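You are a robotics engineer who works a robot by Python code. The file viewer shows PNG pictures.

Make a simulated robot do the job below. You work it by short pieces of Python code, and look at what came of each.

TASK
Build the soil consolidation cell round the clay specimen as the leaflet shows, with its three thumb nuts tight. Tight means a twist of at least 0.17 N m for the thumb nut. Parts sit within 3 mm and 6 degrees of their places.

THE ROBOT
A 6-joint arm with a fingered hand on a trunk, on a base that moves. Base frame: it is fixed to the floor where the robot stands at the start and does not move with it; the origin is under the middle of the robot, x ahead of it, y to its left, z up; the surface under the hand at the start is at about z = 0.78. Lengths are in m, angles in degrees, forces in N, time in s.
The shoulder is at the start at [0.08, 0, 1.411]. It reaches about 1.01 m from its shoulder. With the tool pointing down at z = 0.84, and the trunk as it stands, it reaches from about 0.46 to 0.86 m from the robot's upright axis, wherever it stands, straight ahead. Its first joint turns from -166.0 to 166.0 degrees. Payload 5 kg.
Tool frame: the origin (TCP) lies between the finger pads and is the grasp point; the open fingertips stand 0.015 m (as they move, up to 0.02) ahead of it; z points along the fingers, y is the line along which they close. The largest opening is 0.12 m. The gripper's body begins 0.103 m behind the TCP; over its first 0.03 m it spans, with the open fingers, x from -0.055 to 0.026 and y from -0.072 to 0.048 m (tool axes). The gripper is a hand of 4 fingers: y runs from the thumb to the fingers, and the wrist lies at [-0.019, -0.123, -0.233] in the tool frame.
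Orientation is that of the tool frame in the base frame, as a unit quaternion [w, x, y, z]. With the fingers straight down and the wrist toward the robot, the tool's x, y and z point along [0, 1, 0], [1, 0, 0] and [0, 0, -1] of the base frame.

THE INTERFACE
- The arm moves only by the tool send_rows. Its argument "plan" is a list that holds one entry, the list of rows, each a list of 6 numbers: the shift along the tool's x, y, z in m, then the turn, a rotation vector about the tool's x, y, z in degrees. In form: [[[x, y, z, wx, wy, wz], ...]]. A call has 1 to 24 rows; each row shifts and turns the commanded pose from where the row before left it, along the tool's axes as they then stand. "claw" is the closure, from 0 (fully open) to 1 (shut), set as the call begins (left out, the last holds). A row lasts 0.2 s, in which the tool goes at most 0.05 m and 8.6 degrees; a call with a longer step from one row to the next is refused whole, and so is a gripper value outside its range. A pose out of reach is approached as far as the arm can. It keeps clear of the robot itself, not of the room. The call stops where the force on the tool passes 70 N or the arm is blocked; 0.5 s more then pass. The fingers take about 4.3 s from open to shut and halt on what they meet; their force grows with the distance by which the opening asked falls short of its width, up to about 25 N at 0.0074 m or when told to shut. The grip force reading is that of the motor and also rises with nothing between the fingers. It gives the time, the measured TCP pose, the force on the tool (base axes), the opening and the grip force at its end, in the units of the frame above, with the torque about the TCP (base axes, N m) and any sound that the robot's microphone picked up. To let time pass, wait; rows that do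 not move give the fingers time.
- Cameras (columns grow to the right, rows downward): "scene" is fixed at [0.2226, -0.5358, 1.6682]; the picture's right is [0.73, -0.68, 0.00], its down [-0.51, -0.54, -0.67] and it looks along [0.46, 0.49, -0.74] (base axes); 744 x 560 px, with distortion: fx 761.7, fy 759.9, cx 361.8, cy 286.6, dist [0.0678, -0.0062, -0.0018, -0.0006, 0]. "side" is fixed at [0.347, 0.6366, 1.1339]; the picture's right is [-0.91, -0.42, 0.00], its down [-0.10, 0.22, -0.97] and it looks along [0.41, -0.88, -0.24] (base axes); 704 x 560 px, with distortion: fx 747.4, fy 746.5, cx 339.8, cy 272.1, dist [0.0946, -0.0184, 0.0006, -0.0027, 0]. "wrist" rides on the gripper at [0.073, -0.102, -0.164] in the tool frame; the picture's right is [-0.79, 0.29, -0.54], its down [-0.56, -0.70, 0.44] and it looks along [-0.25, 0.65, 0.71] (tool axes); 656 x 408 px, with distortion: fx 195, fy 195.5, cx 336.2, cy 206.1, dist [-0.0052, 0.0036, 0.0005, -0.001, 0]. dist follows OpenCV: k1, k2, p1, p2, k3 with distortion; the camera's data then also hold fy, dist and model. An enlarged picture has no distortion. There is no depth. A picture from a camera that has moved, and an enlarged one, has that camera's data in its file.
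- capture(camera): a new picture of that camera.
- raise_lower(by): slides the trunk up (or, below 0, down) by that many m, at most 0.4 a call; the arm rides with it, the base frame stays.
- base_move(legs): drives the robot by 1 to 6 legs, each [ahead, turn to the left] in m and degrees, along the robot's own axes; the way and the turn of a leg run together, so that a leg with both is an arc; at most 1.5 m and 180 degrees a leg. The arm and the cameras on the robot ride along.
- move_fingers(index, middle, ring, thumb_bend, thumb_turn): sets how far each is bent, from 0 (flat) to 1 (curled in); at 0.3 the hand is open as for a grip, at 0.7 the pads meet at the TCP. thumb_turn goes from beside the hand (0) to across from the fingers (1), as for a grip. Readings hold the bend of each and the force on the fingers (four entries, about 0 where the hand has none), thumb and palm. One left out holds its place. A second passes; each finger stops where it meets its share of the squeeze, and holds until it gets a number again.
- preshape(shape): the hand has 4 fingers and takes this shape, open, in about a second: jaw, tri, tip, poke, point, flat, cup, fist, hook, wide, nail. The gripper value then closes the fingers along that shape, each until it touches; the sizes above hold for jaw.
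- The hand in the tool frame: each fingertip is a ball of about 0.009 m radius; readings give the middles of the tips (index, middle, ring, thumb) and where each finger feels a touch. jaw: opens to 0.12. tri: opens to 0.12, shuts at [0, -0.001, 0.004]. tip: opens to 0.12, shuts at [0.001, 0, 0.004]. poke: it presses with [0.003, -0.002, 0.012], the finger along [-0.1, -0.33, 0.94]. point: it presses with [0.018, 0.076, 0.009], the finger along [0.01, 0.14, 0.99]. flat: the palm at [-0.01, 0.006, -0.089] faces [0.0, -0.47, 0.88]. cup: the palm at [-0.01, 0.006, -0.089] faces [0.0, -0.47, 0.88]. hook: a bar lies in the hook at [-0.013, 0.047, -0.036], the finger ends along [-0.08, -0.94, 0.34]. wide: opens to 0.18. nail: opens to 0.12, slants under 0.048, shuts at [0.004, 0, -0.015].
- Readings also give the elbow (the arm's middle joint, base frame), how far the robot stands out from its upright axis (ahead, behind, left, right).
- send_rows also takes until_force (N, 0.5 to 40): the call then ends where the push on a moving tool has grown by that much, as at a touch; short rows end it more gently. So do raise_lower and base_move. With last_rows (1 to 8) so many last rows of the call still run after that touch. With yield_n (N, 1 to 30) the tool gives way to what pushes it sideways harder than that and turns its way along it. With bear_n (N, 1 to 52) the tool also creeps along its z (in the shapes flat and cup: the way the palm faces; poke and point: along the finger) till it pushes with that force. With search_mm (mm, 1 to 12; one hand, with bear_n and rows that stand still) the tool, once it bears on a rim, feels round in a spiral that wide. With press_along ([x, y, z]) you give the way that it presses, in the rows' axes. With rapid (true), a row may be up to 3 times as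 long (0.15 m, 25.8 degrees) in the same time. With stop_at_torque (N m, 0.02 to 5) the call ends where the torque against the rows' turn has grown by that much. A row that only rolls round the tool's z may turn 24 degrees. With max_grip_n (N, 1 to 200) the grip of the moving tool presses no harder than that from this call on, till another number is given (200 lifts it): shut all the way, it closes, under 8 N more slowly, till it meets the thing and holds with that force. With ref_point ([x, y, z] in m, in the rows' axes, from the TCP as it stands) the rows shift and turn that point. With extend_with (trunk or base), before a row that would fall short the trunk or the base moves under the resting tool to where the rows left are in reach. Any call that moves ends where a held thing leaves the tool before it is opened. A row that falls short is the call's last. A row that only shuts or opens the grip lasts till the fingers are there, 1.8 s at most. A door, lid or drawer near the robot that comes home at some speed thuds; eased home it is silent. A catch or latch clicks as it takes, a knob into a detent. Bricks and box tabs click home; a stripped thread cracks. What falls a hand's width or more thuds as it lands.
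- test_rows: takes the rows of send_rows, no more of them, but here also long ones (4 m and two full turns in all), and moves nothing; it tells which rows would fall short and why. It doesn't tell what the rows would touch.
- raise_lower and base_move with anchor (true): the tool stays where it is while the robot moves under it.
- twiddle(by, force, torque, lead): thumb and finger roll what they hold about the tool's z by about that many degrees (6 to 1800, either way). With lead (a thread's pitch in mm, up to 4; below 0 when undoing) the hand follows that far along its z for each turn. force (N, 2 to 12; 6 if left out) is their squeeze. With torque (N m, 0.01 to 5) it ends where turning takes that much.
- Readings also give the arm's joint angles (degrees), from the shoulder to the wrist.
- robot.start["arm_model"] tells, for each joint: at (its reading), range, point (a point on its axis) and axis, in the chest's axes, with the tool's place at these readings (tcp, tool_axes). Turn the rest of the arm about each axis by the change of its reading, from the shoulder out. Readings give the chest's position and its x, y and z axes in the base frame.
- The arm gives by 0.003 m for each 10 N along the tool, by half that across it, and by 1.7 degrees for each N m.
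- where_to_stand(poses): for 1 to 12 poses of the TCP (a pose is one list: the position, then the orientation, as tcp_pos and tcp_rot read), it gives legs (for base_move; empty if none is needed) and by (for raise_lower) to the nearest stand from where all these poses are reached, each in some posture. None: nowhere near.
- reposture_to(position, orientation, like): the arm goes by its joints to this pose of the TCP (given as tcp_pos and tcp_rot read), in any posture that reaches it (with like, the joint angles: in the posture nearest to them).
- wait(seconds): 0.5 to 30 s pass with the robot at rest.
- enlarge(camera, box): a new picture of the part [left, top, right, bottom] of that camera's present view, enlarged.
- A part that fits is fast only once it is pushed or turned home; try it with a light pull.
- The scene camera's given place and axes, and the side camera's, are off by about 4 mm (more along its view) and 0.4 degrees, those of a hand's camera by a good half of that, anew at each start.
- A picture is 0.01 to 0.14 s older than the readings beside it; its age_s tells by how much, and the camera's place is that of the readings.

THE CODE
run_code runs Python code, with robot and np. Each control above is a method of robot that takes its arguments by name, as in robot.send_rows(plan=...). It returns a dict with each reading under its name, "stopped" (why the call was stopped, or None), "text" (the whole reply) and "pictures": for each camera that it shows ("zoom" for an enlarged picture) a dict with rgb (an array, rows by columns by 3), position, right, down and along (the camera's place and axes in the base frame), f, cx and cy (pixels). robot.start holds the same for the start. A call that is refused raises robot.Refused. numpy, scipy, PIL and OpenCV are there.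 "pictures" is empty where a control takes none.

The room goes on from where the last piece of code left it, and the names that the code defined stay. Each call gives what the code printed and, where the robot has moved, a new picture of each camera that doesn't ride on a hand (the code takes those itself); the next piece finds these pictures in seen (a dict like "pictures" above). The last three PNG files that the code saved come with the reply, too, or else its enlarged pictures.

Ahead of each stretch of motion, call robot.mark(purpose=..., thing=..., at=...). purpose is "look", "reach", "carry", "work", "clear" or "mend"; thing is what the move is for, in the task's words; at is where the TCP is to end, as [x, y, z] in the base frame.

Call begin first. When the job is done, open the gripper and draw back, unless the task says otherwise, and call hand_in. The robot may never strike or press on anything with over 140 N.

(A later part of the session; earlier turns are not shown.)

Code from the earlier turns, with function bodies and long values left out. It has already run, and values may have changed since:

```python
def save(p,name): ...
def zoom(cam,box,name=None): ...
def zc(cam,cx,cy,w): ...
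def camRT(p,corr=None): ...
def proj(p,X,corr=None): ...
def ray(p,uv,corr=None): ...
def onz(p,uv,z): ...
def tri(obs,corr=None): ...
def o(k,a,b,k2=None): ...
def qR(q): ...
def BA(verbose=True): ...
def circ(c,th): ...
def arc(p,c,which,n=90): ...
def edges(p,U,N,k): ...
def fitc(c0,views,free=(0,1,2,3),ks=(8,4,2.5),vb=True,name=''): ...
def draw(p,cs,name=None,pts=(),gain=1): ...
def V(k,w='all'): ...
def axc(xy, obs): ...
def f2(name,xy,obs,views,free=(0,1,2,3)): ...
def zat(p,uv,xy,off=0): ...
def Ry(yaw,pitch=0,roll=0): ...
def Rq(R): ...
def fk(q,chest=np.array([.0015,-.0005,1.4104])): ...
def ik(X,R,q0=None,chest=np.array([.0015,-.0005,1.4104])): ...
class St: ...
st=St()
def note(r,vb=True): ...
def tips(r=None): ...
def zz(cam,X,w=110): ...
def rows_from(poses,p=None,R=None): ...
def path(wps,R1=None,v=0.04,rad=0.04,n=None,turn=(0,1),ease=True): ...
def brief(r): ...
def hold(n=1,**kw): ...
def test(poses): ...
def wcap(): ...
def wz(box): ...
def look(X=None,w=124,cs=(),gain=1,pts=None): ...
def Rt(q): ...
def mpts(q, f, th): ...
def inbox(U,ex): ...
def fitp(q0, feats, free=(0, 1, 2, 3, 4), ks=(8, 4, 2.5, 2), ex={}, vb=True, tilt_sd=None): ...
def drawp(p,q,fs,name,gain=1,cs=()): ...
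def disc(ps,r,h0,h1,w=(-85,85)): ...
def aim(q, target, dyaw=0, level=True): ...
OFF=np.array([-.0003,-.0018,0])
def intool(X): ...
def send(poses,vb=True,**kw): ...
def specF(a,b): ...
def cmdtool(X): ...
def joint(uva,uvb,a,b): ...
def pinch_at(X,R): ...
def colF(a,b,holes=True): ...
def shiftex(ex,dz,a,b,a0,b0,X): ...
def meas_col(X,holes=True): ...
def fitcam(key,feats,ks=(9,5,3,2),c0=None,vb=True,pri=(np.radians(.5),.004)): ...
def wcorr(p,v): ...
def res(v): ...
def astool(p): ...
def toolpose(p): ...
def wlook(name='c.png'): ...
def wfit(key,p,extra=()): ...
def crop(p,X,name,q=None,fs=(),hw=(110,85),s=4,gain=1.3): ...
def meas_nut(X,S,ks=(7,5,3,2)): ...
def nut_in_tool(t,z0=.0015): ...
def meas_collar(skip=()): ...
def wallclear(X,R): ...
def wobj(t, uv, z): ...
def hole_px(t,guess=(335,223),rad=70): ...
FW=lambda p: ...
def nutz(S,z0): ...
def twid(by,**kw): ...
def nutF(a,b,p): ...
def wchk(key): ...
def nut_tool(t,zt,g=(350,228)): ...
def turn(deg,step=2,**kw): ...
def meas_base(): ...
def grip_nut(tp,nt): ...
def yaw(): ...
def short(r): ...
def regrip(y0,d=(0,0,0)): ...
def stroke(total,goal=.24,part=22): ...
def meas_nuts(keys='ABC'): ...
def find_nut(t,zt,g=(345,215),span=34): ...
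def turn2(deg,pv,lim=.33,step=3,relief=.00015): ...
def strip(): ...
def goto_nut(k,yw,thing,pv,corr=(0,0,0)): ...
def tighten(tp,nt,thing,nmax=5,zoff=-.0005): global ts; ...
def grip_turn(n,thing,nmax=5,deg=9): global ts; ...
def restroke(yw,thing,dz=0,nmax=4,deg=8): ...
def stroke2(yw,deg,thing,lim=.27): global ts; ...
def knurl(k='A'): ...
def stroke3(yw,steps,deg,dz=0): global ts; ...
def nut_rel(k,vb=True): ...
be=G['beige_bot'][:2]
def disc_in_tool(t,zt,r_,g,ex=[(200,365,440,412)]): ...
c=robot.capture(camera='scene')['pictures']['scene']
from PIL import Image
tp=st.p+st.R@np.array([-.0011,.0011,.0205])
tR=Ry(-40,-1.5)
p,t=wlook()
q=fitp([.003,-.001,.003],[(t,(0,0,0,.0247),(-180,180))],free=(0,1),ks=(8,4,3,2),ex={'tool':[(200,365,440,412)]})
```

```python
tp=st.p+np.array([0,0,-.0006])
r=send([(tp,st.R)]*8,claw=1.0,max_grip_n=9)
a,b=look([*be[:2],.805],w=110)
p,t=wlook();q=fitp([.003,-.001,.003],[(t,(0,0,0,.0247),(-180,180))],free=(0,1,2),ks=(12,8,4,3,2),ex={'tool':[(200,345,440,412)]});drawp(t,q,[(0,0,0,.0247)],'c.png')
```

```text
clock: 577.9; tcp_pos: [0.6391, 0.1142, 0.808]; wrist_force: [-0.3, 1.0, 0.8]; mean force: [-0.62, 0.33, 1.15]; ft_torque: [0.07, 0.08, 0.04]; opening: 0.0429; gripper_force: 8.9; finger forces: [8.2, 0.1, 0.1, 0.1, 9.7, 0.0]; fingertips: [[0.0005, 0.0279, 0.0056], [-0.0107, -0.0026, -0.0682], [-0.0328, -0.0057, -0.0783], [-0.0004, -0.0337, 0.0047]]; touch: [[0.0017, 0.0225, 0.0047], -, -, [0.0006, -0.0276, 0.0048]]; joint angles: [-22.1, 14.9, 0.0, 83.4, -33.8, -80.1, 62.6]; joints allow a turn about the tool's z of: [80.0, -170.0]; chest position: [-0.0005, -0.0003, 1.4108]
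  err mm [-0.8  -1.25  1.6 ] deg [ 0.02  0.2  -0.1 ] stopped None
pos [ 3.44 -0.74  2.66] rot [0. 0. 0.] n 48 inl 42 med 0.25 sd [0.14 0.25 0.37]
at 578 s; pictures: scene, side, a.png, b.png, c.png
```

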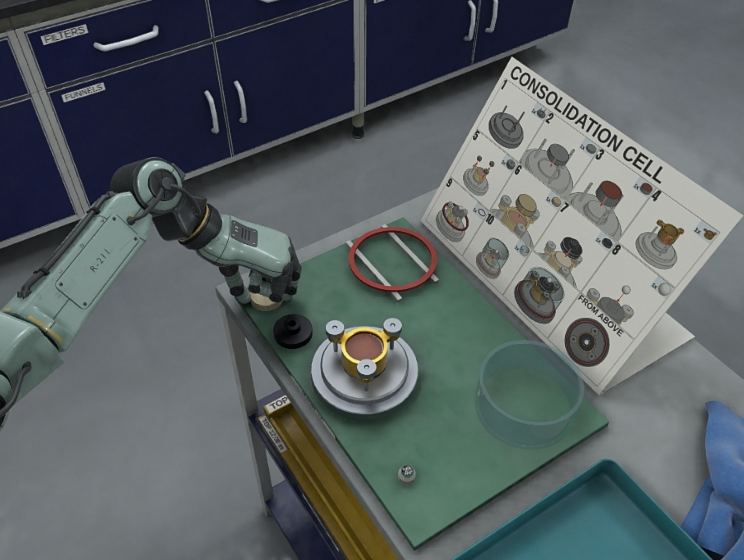

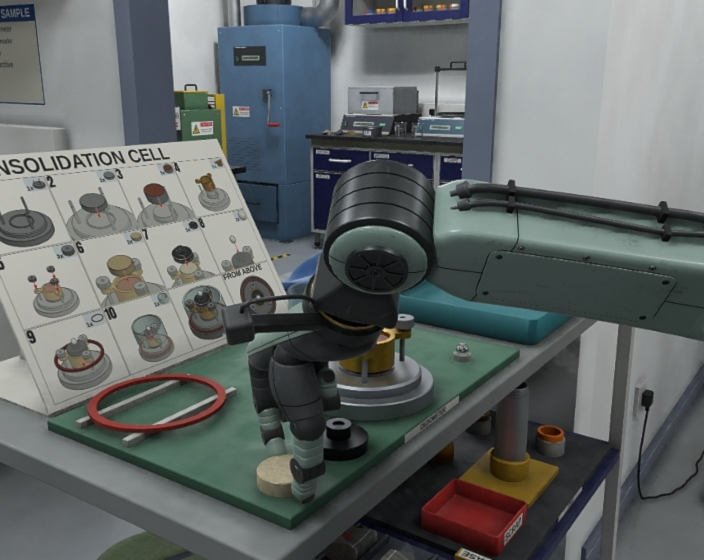

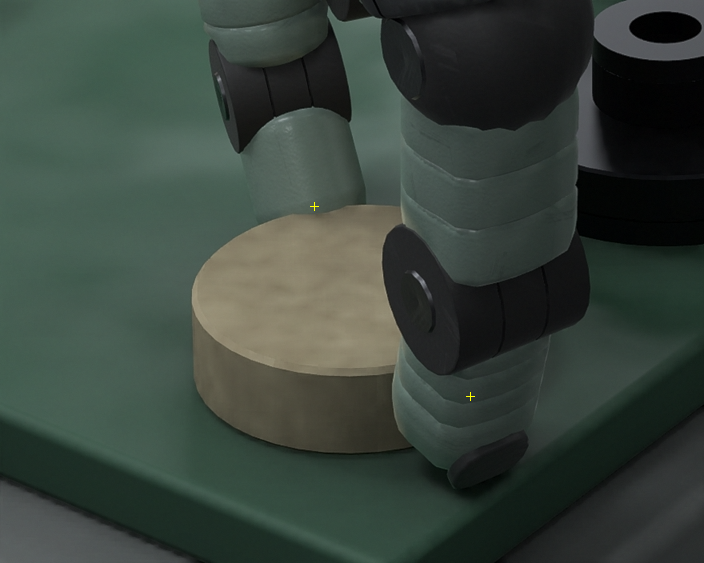

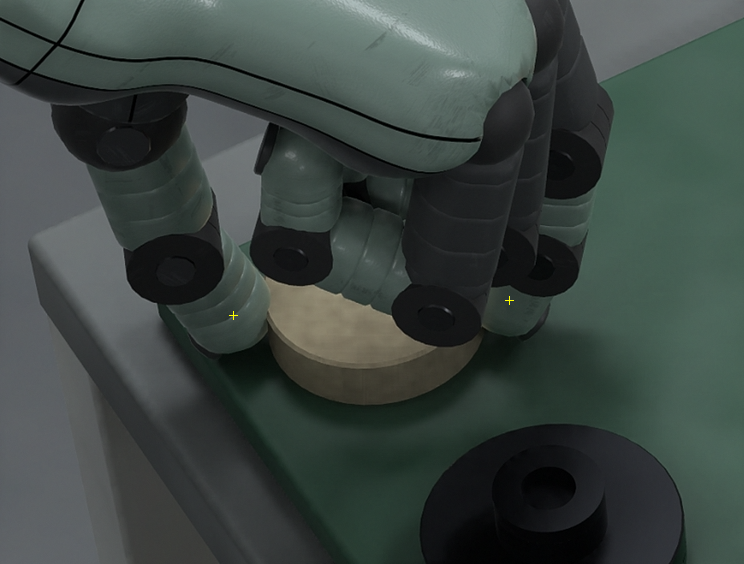

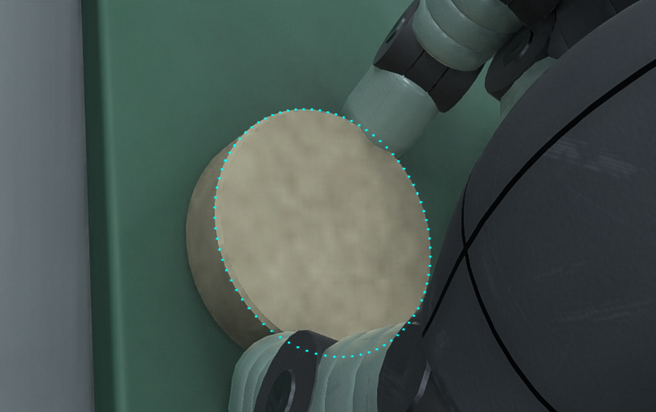

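```python
CC=np.array([.6510,-.0882])
tp=st.p+np.array([*(CC-be[:2]),.879-.7917])
robot.mark(purpose='carry',thing='beige porous stone',at=list(tp-[0,0,.02]))
r=send(path([[*st.p[:2],.922],[*tp[:2],.922],tp],rad=[.07,.027],v=.035))
a,b=look([*CC,.872],w=124)
qs=fitp([*CC,.879],disc([a,b],.0247,.0008,.0132),ks=(12,8,4,3,2))
p,t=wlook();q=fitp([.003,-.001,.003],[(t,(0,0,0,.0247),(-180,180))],free=(0,1,2),ks=(12,8,4,3,2),ex={'tool':[(200,345,440,412)]});drawp(t,q,[(0,0,0,.0247)],'c.png')
fs=[(0,0,.0008,.0247),(0,0,.0132,.0247)]
drawp(a,qs,fs,'a.png');drawp(b,qs,fs,'b.png')
```

```text
clock: 580.8; tcp_pos: [0.6497, -0.0908, 0.8929]; wrist_force: [-0.1, 0.0, -0.7]; ft_torque: [0.02, 0.0, 0.01]; opening: 0.0429; gripper_force: 8.7; finger forces: [8.8, 0.0, 0.0, 0.0, 8.7, 0.0]; fingertips: [[0.0005, 0.029, 0.0053], [-0.0107, -0.0026, -0.0682], [-0.0328, -0.0057, -0.0783], [-0.0002, -0.0343, 0.0029]]; touch: [[0.001, 0.0217, 0.0049], -, -, [0.001, -0.0258, 0.0042]]; joint angles: [2.9, 13.4, 0.0, 100.0, -22.4, -81.8, 34.1]; joints allow a turn about the tool's z of: [70.0, -200.0]; chest position: [0.0003, -0.0007, 1.4108]
  err mm [-0.65 -1.01 -0.8 ] deg [-0.09  0.15 -0.1 ] stopped None
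pos [650.73 -87.45 876.67] rot [-0.32 -0.29  0.  ] n 210 inl 186 med 0.26 sd [0.07 0.11 0.06 0.21 0.18]
pos [ 3.57 -0.81  2.37] rot [0. 0. 0.] n 44 inl 37 med 0.26 sd [0.14 0.27 0.41]
at 581 s; pictures: scene, side, c.png, a.png, b.png
```

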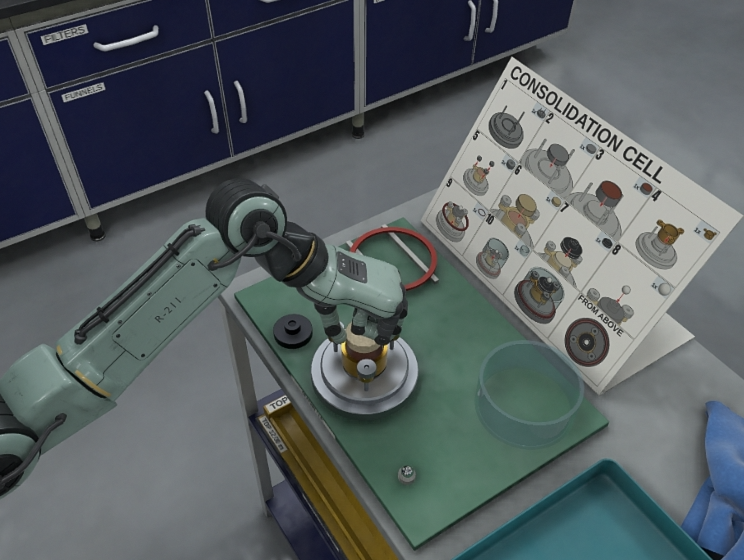

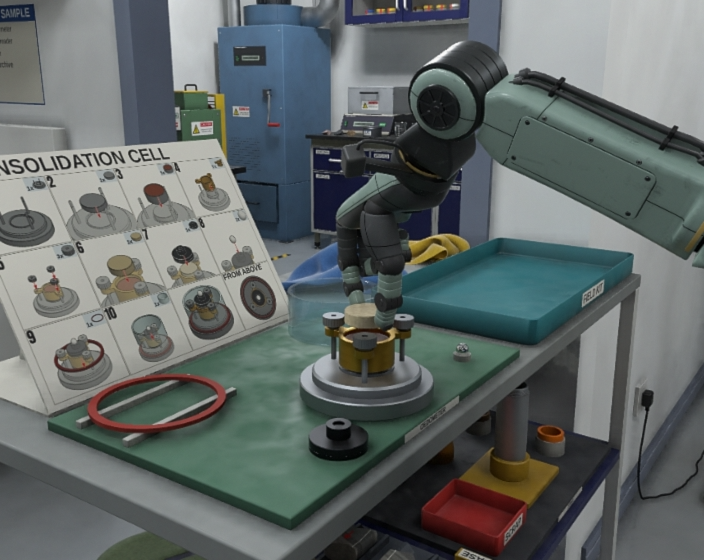

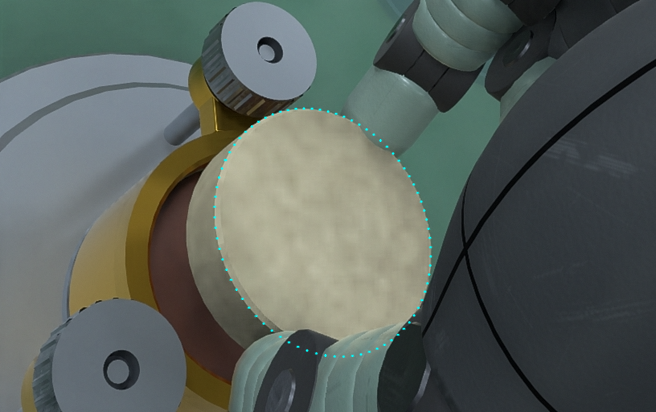

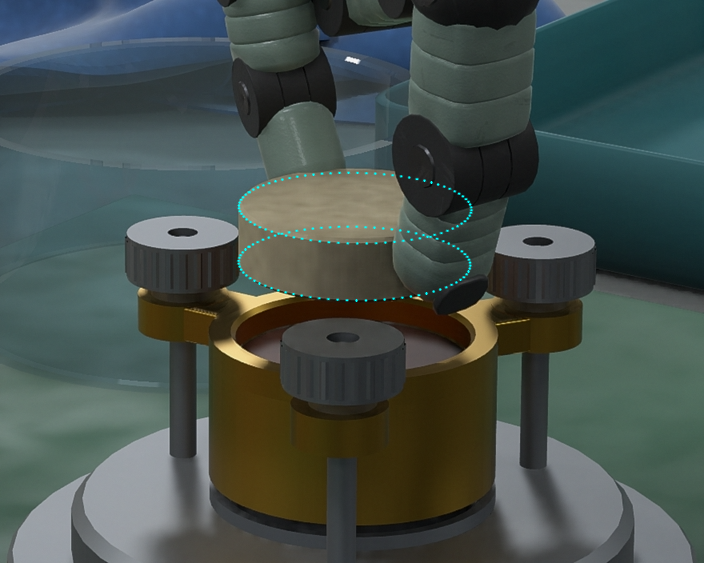

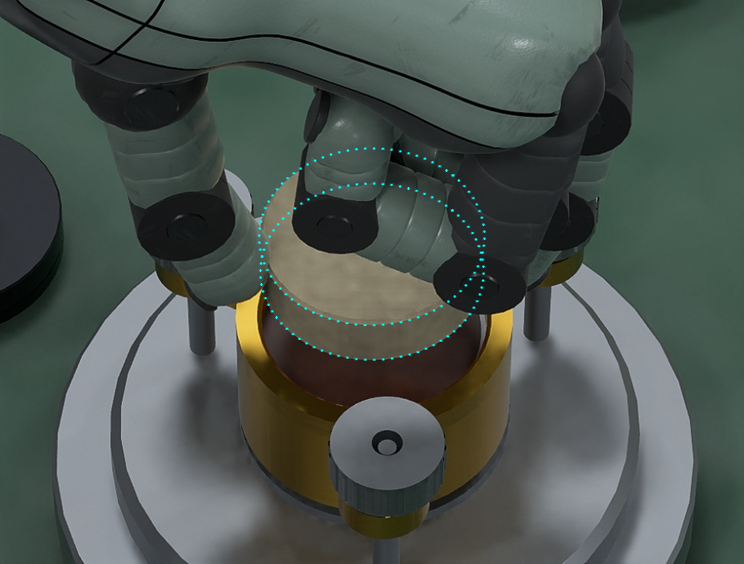

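```python
tp=st.p+np.array([*(.8*(CC-qs[:2])),.8632-qs[2]])
r=send(path([tp],v=.005),until_force=3)
a,b=look([*CC,.868],w=124)
qs=fitp([*CC,.863],disc([a,b],.0247,.0008,.0132)+[(a,(0,0,.0132,.0247),(95,265))],ks=(8,4,3,2))
qc=fitp([*CC,.8616],[(a,(0,0,0,.031),(-110,110)),(a,(0,0,0,.0262),(-100,100)),(b,(0,0,0,.031),(-80,80)),(b,(0,0,0,.0262),(-80,80)),(a,(-.03,-.008,.031),'L'),(a,(-.03,-.012,.031),'R'),(a,(0,0,-.032,.031),(-85,85)),(b,(0,0,-.032,.031),(-85,85))],free=(0,1,2),ks=(4,3,2))
p,t=wlook()
drawp(a,qs,fs,'a.png');drawp(b,qs,fs,'b.png')
```

```text
clock: 582.2; tcp_pos: [0.6499, -0.0912, 0.8791]; wrist_force: [-0.2, 0.3, 0.0]; ft_torque: [0.03, -0.01, -0.01]; opening: 0.0429; gripper_force: 9.0; finger forces: [8.8, 0.0, 0.1, 0.1, 8.8, 0.1]; fingertips: [[0.0005, 0.029, 0.0053], [-0.0107, -0.0026, -0.0682], [-0.0328, -0.0057, -0.0783], [-0.0002, -0.0343, 0.0029]]; touch: [[0.0007, 0.0221, 0.0053], -, -, [0.0002, -0.0263, 0.004]]; joint angles: [2.9, 13.0, 0.0, 98.3, -22.5, -79.8, 34.9]; joints allow a turn about the tool's z of: [80.0, -180.0]; chest position: [0.0004, -0.0007, 1.4108]
  err mm [-0.67 -0.8  -1.13] deg [-0.09  0.15 -0.1 ] stopped None
pos [651.7  -88.2  863.86] rot [-0.77 -0.94  0.  ] n 236 inl 158 med 0.52 sd [0.08 0.08 0.05 0.15 0.19]
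pos [651.04 -88.09 861.62] rot [0. 0. 0.] n 279 inl 246 med 0.29 sd [0.04 0.04 0.04]
at 582 s; pictures: scene, side, c.png, a.png, b.png
```

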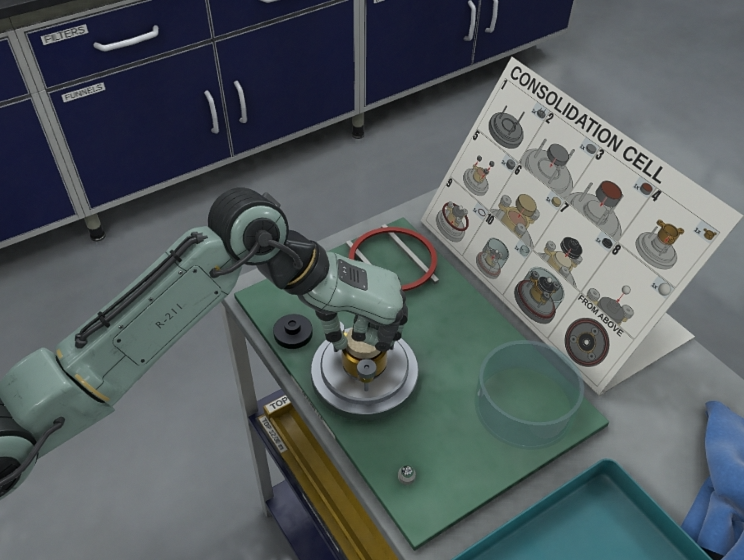

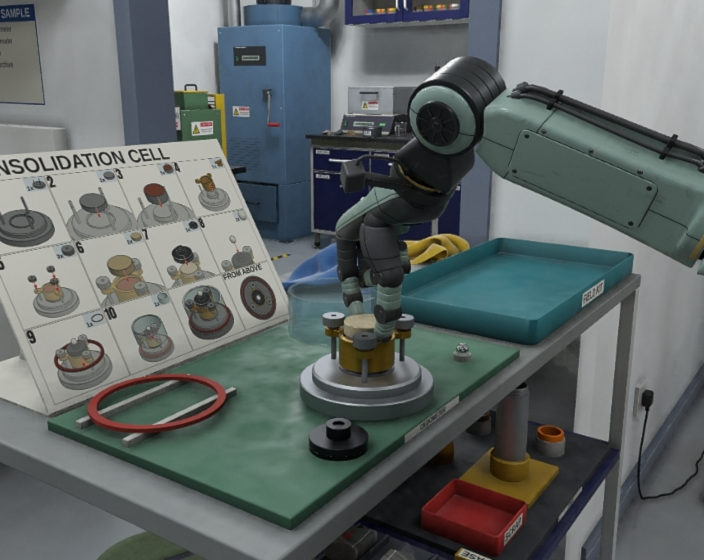

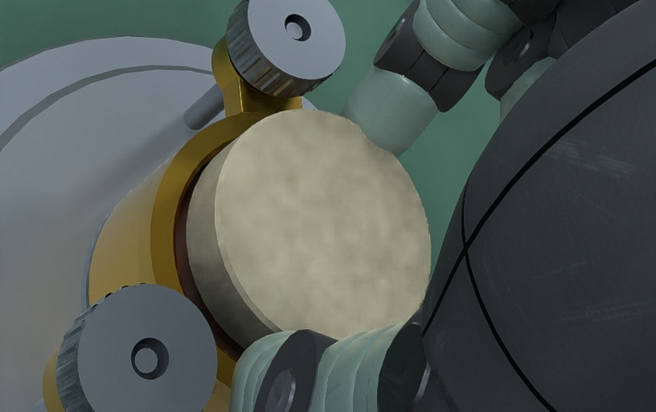

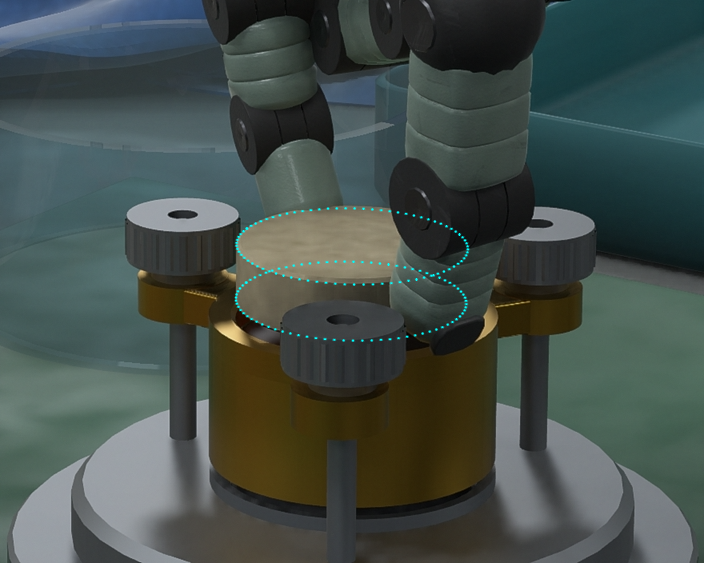

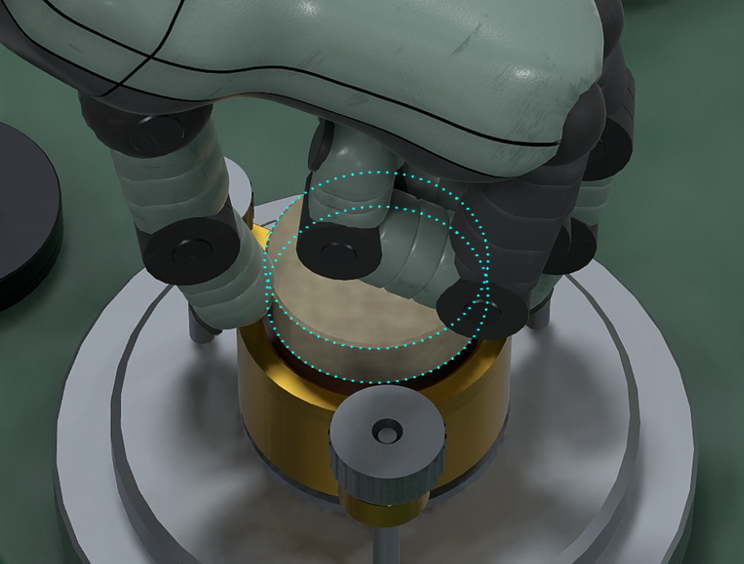

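```python
p1=st.p+np.array([-.0004,0,-.002]); tp=p1+[0,0,-.006]
r=send(path([p1,tp],n=6,rad=.001,ease=False),until_force=2.5)
a,b=look([*CC,.866],w=124)
qs=fitp([*CC,.858],[(p_,(0,0,.0132,.0247),w) for p_,w in [(a,(-180,180)),(b,(-85,85))]]+[(a,(.005,.013,.0247),'L')],ks=(8,4,3,2))
p,t=wlook()
drawp(a,qs,fs[1:],'a.png');drawp(b,qs,fs[1:],'b.png')
```

```text
clock: 584.0; tcp_pos: [0.6495, -0.0911, 0.8748]; wrist_force: [-0.8, 0.2, 0.8]; ft_torque: [0.04, 0.03, -0.02]; opening: 0.043; gripper_force: 8.8; finger forces: [9.0, 0.1, 0.0, 0.0, 10.7, 0.0]; fingertips: [[0.0005, 0.029, 0.0053], [-0.0107, -0.0026, -0.0682], [-0.0328, -0.0057, -0.0783], [-0.0002, -0.0343, 0.0029]]; touch: [[0.0017, 0.0216, 0.0044], -, -, [0.0003, -0.0265, 0.0051]]; joint angles: [2.9, 12.8, 0.0, 97.6, -22.5, -79.1, 35.2]; joints allow a turn about the tool's z of: [80.0, -180.0]; chest position: [-0.0002, -0.0006, 1.4108]; stopped in row 6: the force on the tool changed by as much as was asked; the commanded pose now lies on the row's line, as far along as the tool got
  err mm [-0.67 -0.7   0.  ] deg [ 0.02  0.2  -0.1 ] stopped stopped in row 6: the force on the tool changed by as much as was asked; the commanded pose now lies on the row's line, as far along as the tool got
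pos [651.27 -88.1  858.57] rot [-1.24 -1.06  0.  ] n 92 inl 73 med 0.27 sd [0.1  0.21 0.08 0.35 0.23]
at 584 s; pictures: scene, side, c.png, a.png, b.png
```

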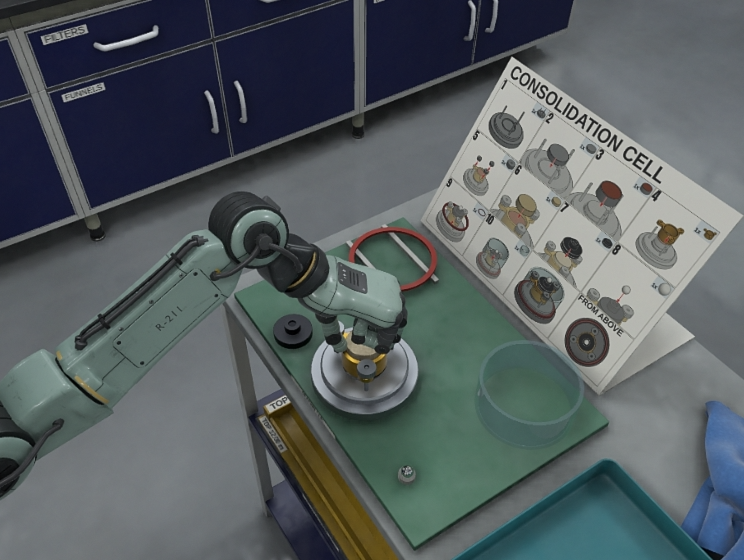

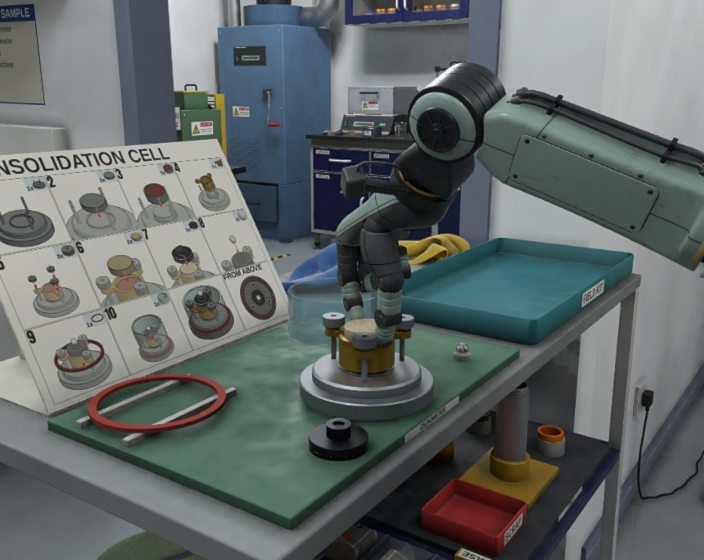

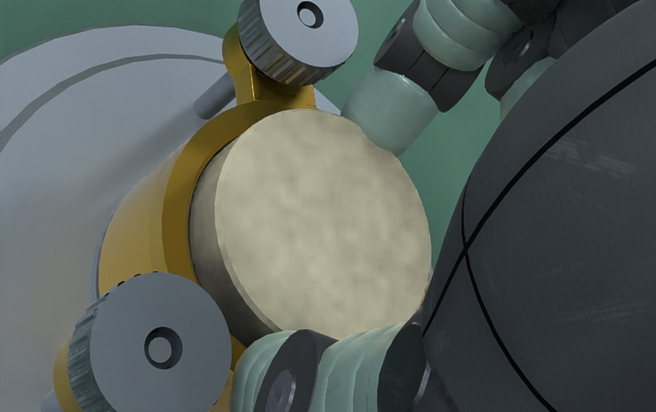

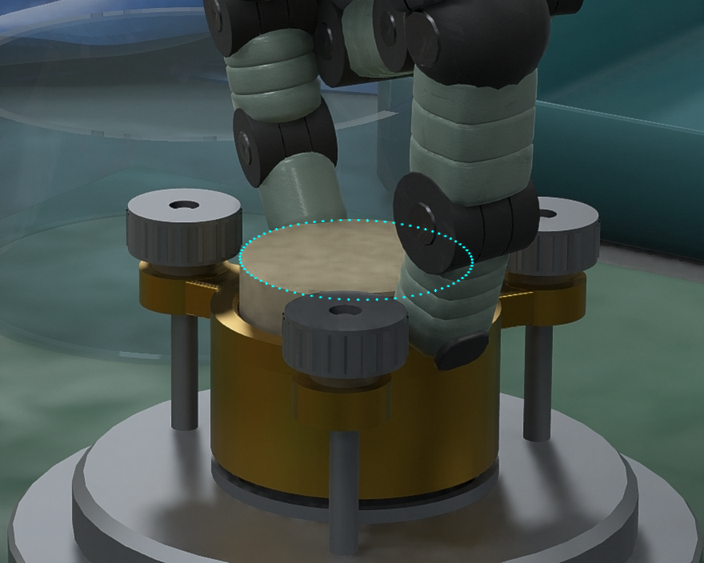

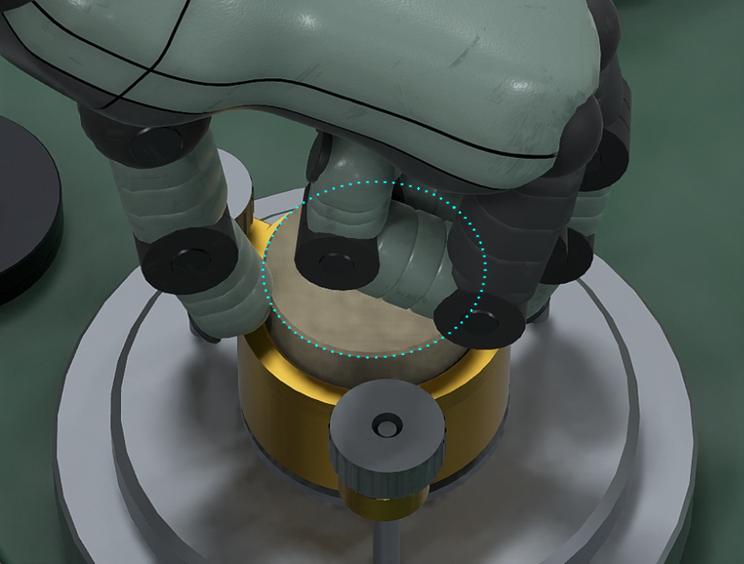

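```python
st.p[:2]=tp[:2]
robot.mark(purpose='clear',thing='beige porous stone',at=list(st.p))
r=hold(2,claw=.51)
a,b=look([*CC,.866],w=124)
qs=fitp([*CC,.856],[(p_,(0,0,.0132,.0247),w) for p_,w in [(a,(-180,180)),(b,(-85,85))]]+[(a,(.007,.013,.0247),'L')],ks=(8,4,3,2))
p,t=wlook()
drawp(a,qs,fs[1:],'a.png');drawp(b,qs,fs[1:],'b.png')
```

```text
clock: 585.5; tcp_pos: [0.6484, -0.0909, 0.8742]; wrist_force: [0.2, 0.0, -0.2]; mean force: [-0.01, 0.03, 0.75]; ft_torque: [0.03, 0.01, -0.02]; opening: 0.0595; gripper_force: 0.1; finger forces: [0.0, 0.1, 0.1, 0.1, 0.0, 0.0]; fingertips: [[-0.0007, 0.0385, 0.0048], [-0.0115, -0.0046, -0.0561], [-0.0335, -0.0081, -0.0669], [0.0007, -0.0396, 0.0046]]; joint angles: [2.9, 12.7, 0.0, 97.6, -22.6, -79.0, 35.3]; joints allow a turn about the tool's z of: [80.0, -180.0]; chest position: [0.0002, -0.0006, 1.4108]
  err mm [-1.77 -0.5  -0.6 ] deg [-0.09  0.15 -0.1 ] stopped None
pos [651.48 -88.54 855.69] rot [-0.53 -1.08  0.  ] n 102 inl 79 med 0.29 sd [0.1  0.19 0.08 0.34 0.22]
at 586 s; pictures: scene, side, c.png, a.png, b.png
```

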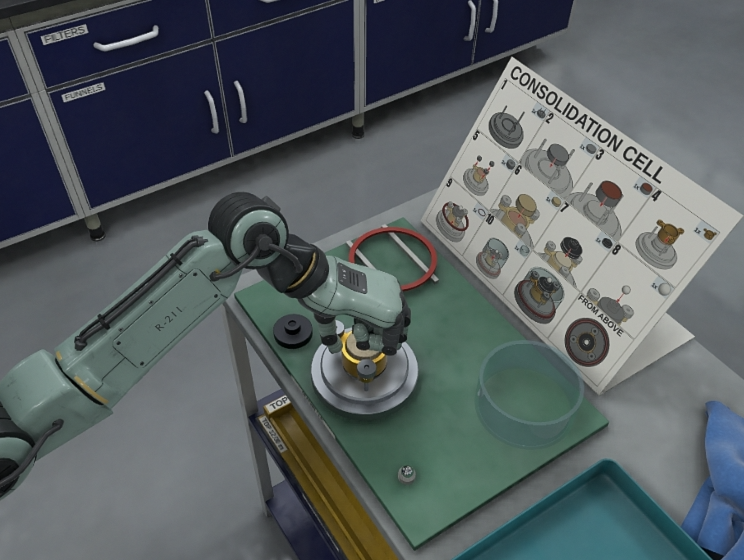

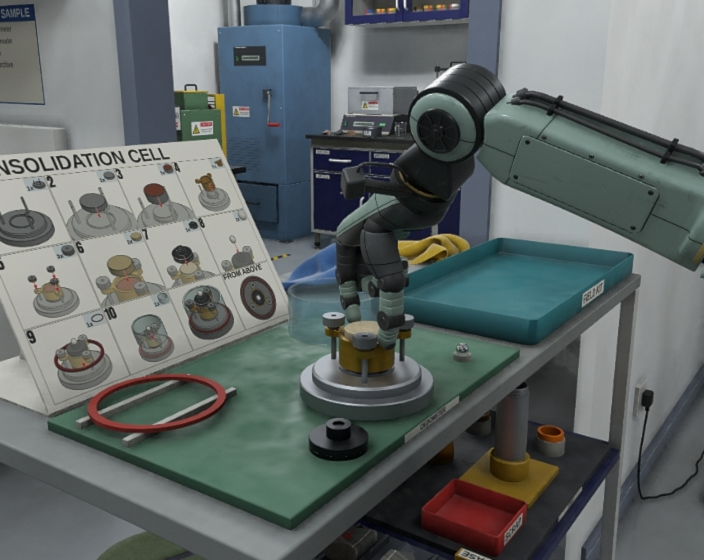

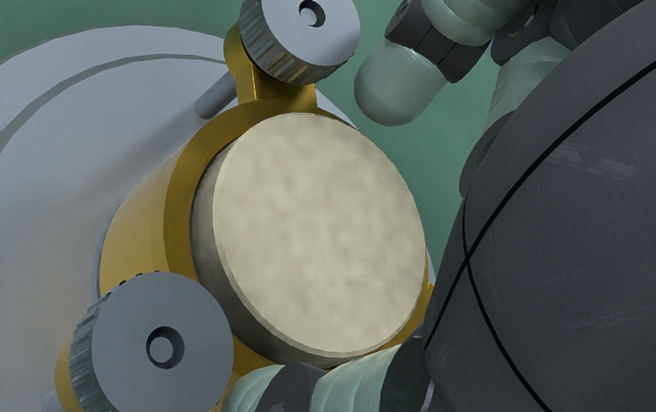

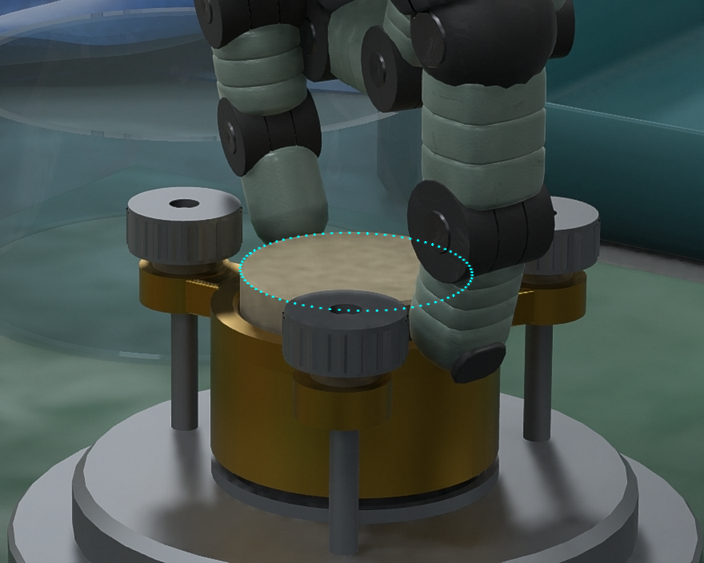

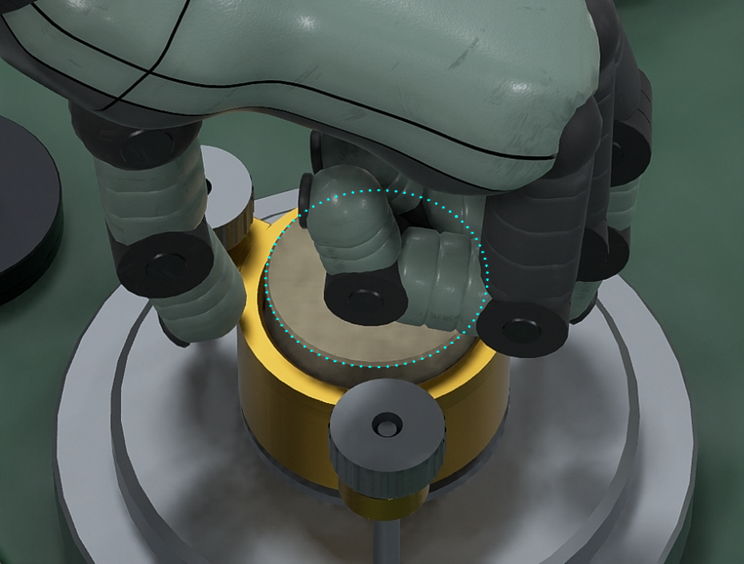

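```python
z=robot.enlarge(camera='scene',box=[535,210,680,330])['pictures']['zoom']; Image.fromarray(z['rgb']).save('c.png')
cp=np.array([.6263,.0383])
a,b=zz('side',[*cp,.805],110),zz('scene',[*cp,.805],100)
F=[]
for p_ in (a,b): F+=[(p_,(0,0,0,.0285),(-85,85)),(p_,(0,0,.012,.0285),(-180,180)),(p_,(0,0,.024,.012),(-180,180)),(p_,(0,0,.024,.0059),(-180,180))]
qcap=fitp([*cp,.7917],F,free=(0,1,2))
capf=[(0,0,0,.0285),(0,0,.012,.0285),(0,0,.024,.012),(0,0,.024,.0059)]
drawp(a,qcap,capf,'a.png',gain=2);drawp(b,qcap,capf,'b.png',gain=2)
```

```text
pos [626.32  38.31 791.77] rot [0. 0. 0.] n 366 inl 329 med 0.27 sd [0.03 0.03 0.02]
at 586 s; pictures: c.png, a.png, b.png
```

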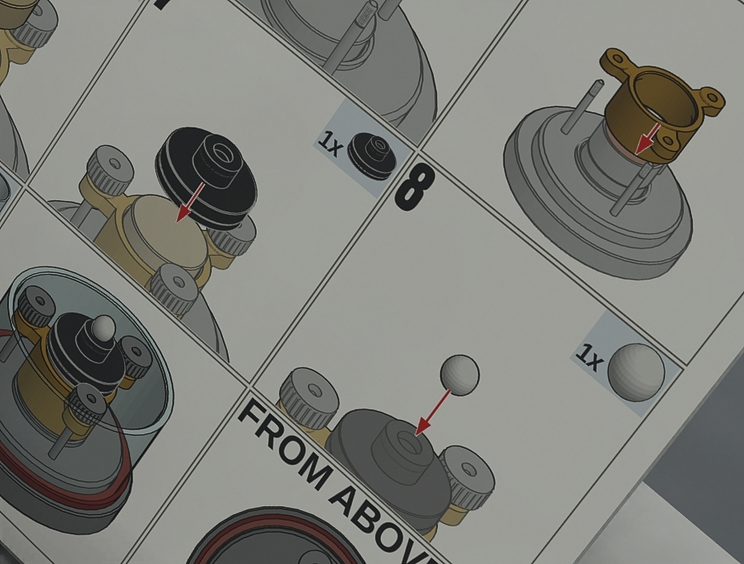

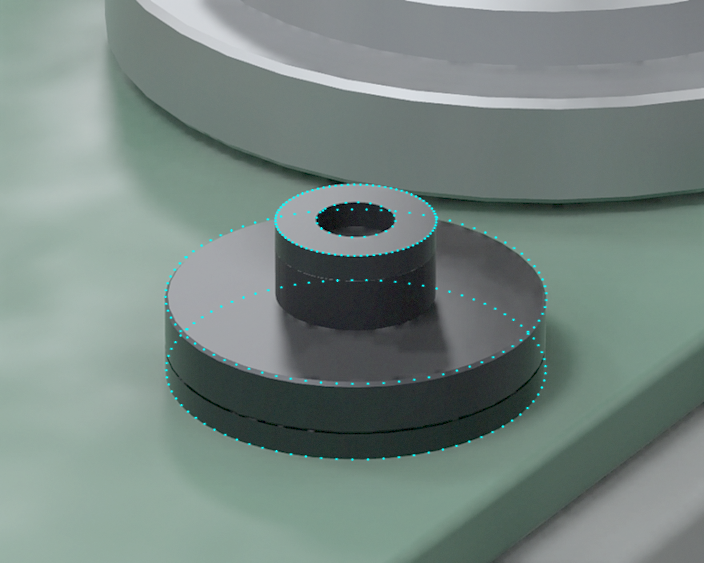

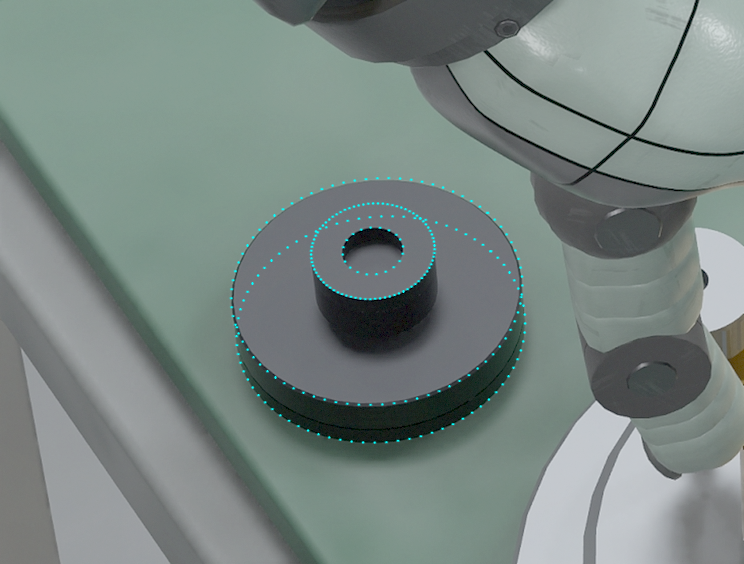

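```python
tR=st.R.copy()
tp=pinch_at([*qcap[:2],.8140],tR)
robot.mark(purpose='reach',thing='loading cap',at=list(tp))
hv=tp+[0,0,.020]
r=send(path([[*st.p[:2],.916],[*hv[:2],.916],hv],tR,rad=[.025,.04],v=.03))
a,b=look([*cp,.815],w=110)
p,t=wlook()
q=fitp([.0004,-.0005,.0225],[(t,(0,0,0,.012),(-180,180)),(t,(0,0,0,.0059),(-180,180)),(t,(0,0,.012,.0285),(-180,180))],free=(0,1,2),ks=(12,8,4,3,2),ex={'tool':[(200,365,440,412)]})
drawp(t,q,[(0,0,0,.012),(0,0,0,.0059),(0,0,.012,.0285),(0,0,.024,.0285)],'c.png',gain=2)
```

```text
clock: 588.1; tcp_pos: [0.6248, 0.0396, 0.8371]; wrist_force: [-1.0, 0.3, 0.3]; ft_torque: [-0.01, -0.02, 0.02]; opening: 0.0596; gripper_force: 0.1; finger forces: [0.1, 0.1, 0.0, 0.0, 0.1, 0.1]; fingertips: [[-0.0007, 0.0385, 0.0048], [-0.0123, -0.0034, -0.0554], [-0.0335, -0.0081, -0.0669], [0.0007, -0.0396, 0.0046]]; joint angles: [-13.8, 10.2, 0.0, 94.9, -30.4, -81.7, 52.1]; joints allow a turn about the tool's z of: [70.0, -210.0]; chest position: [0.0001, -0.0005, 1.4108]
  err mm [-2.26 -0.65 -0.41] deg [ 0.23  0.3  -0.2 ] stopped None
pos [-0.6   1.65 21.77] rot [0. 0. 0.] n 140 inl 119 med 0.27 sd [0.22 0.31 0.55]
at 588 s; pictures: scene, side, a.png, b.png, c.png
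```

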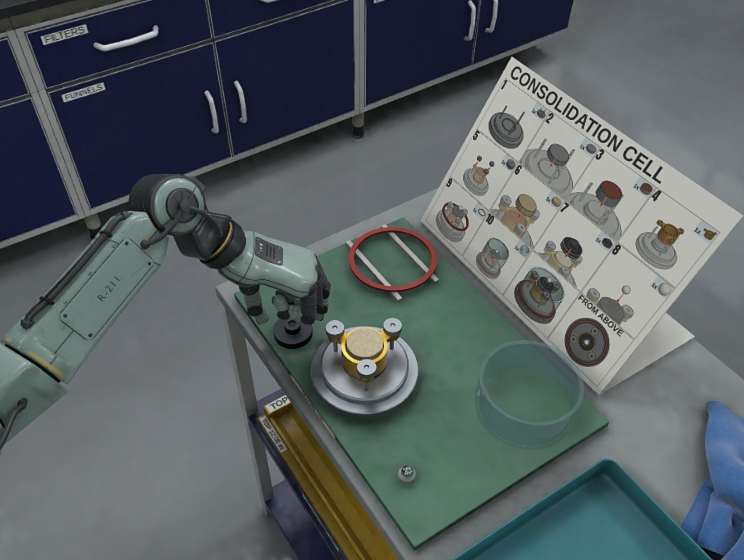

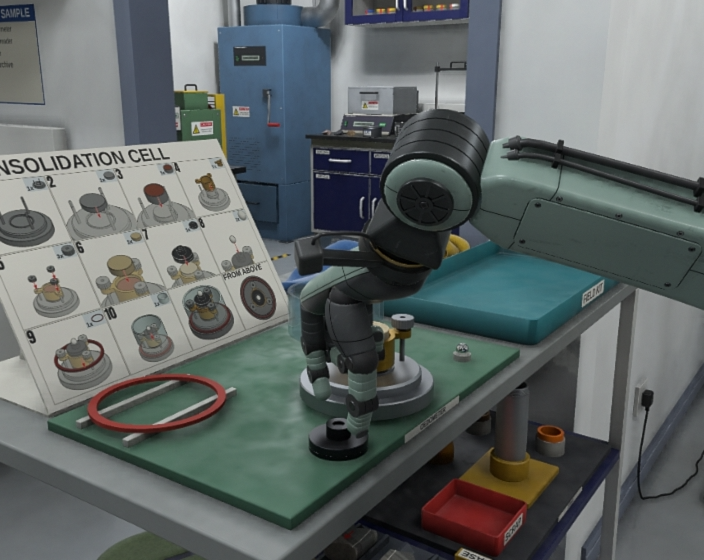

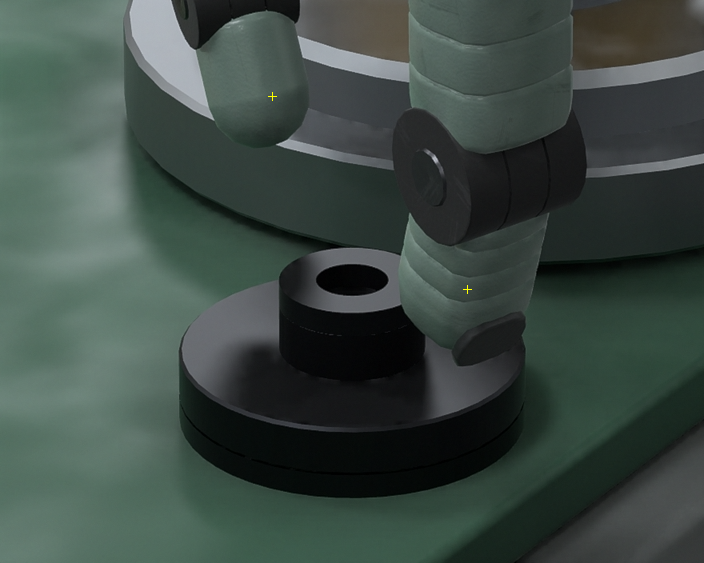

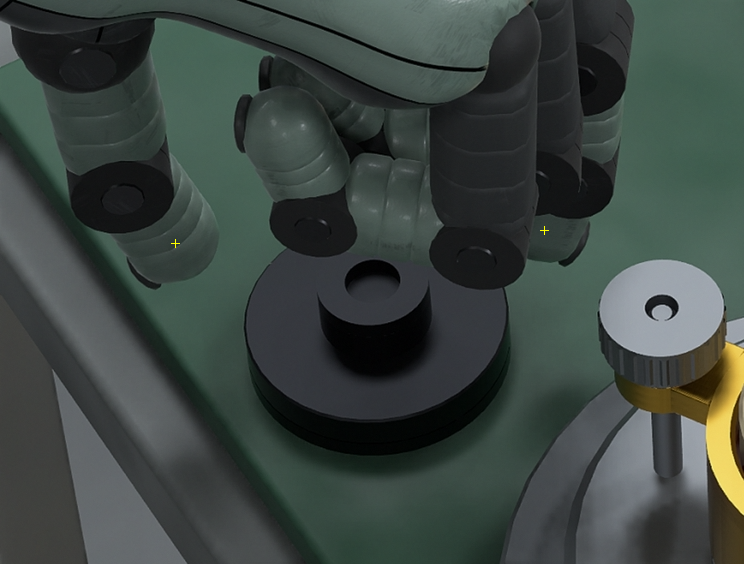

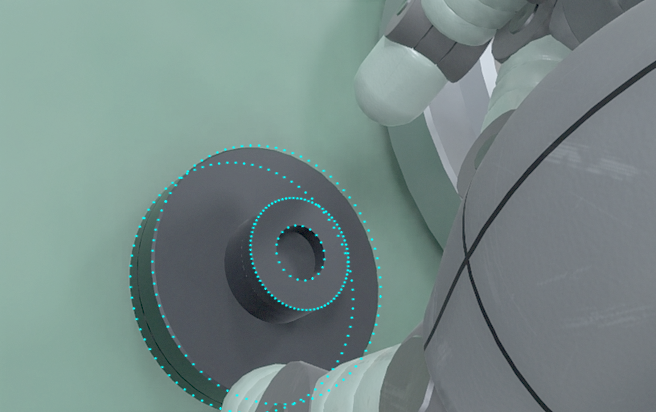

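```python
tp=st.p+np.array([.0002,-.0018,0])+st.R@np.array([0,0,.0188])
r=send(path([tp],n=7),claw=.72,until_force=3)
a,b=look([*cp,.812],w=100)
p,t=wlook()
def cap_in_tool(t,g):
    q=fitp(g,[(t,(0,0,0,.012),(-180,180)),(t,(0,0,0,.0059),(-180,180))],free=(0,1),ks=(12,8,4,3,2),ex={'tool':[(200,365,440,412)]})
    drawp(t,q,[(0,0,0,.012),(0,0,0,.0059),(0,0,.012,.0285),(0,0,.024,.0285)],'c.png',gain=2);return q
q=cap_in_tool(t,[.0004,-.0005,.0218-(.8371-r['tcp_pos'][2])])
```

```text
clock: 589.7; tcp_pos: [0.6272, 0.0372, 0.8197]; wrist_force: [0.0, 0.0, 0.3]; ft_torque: [-0.01, 0.03, -0.03]; opening: 0.0315; gripper_force: 0.1; finger forces: [0.1, 0.0, 0.0, 0.1, 0.7, 0.1]; fingertips: [[0.0009, 0.026, 0.0051], [-0.0111, -0.0049, -0.0546], [-0.0335, -0.0081, -0.0669], [0.0006, -0.0274, 0.0037]]; touch: [-, -, -, [-0.0011, -0.0304, 0.015]]; joint angles: [-13.5, 10.1, 0.0, 92.0, -30.5, -78.8, 53.3]; joints allow a turn about the tool's z of: [120.0, -190.0]; chest position: [0.0002, -0.0006, 1.4108]
  err mm [-0.44 -0.93  0.98] deg [ 0.23  0.3  -0.2 ] stopped None
pos [-0.11 -0.98  4.4 ] rot [0. 0. 0.] n 106 inl 104 med 0.23 sd [0.04 0.04]
at 590 s; pictures: scene, side, a.png, b.png, c.png
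```

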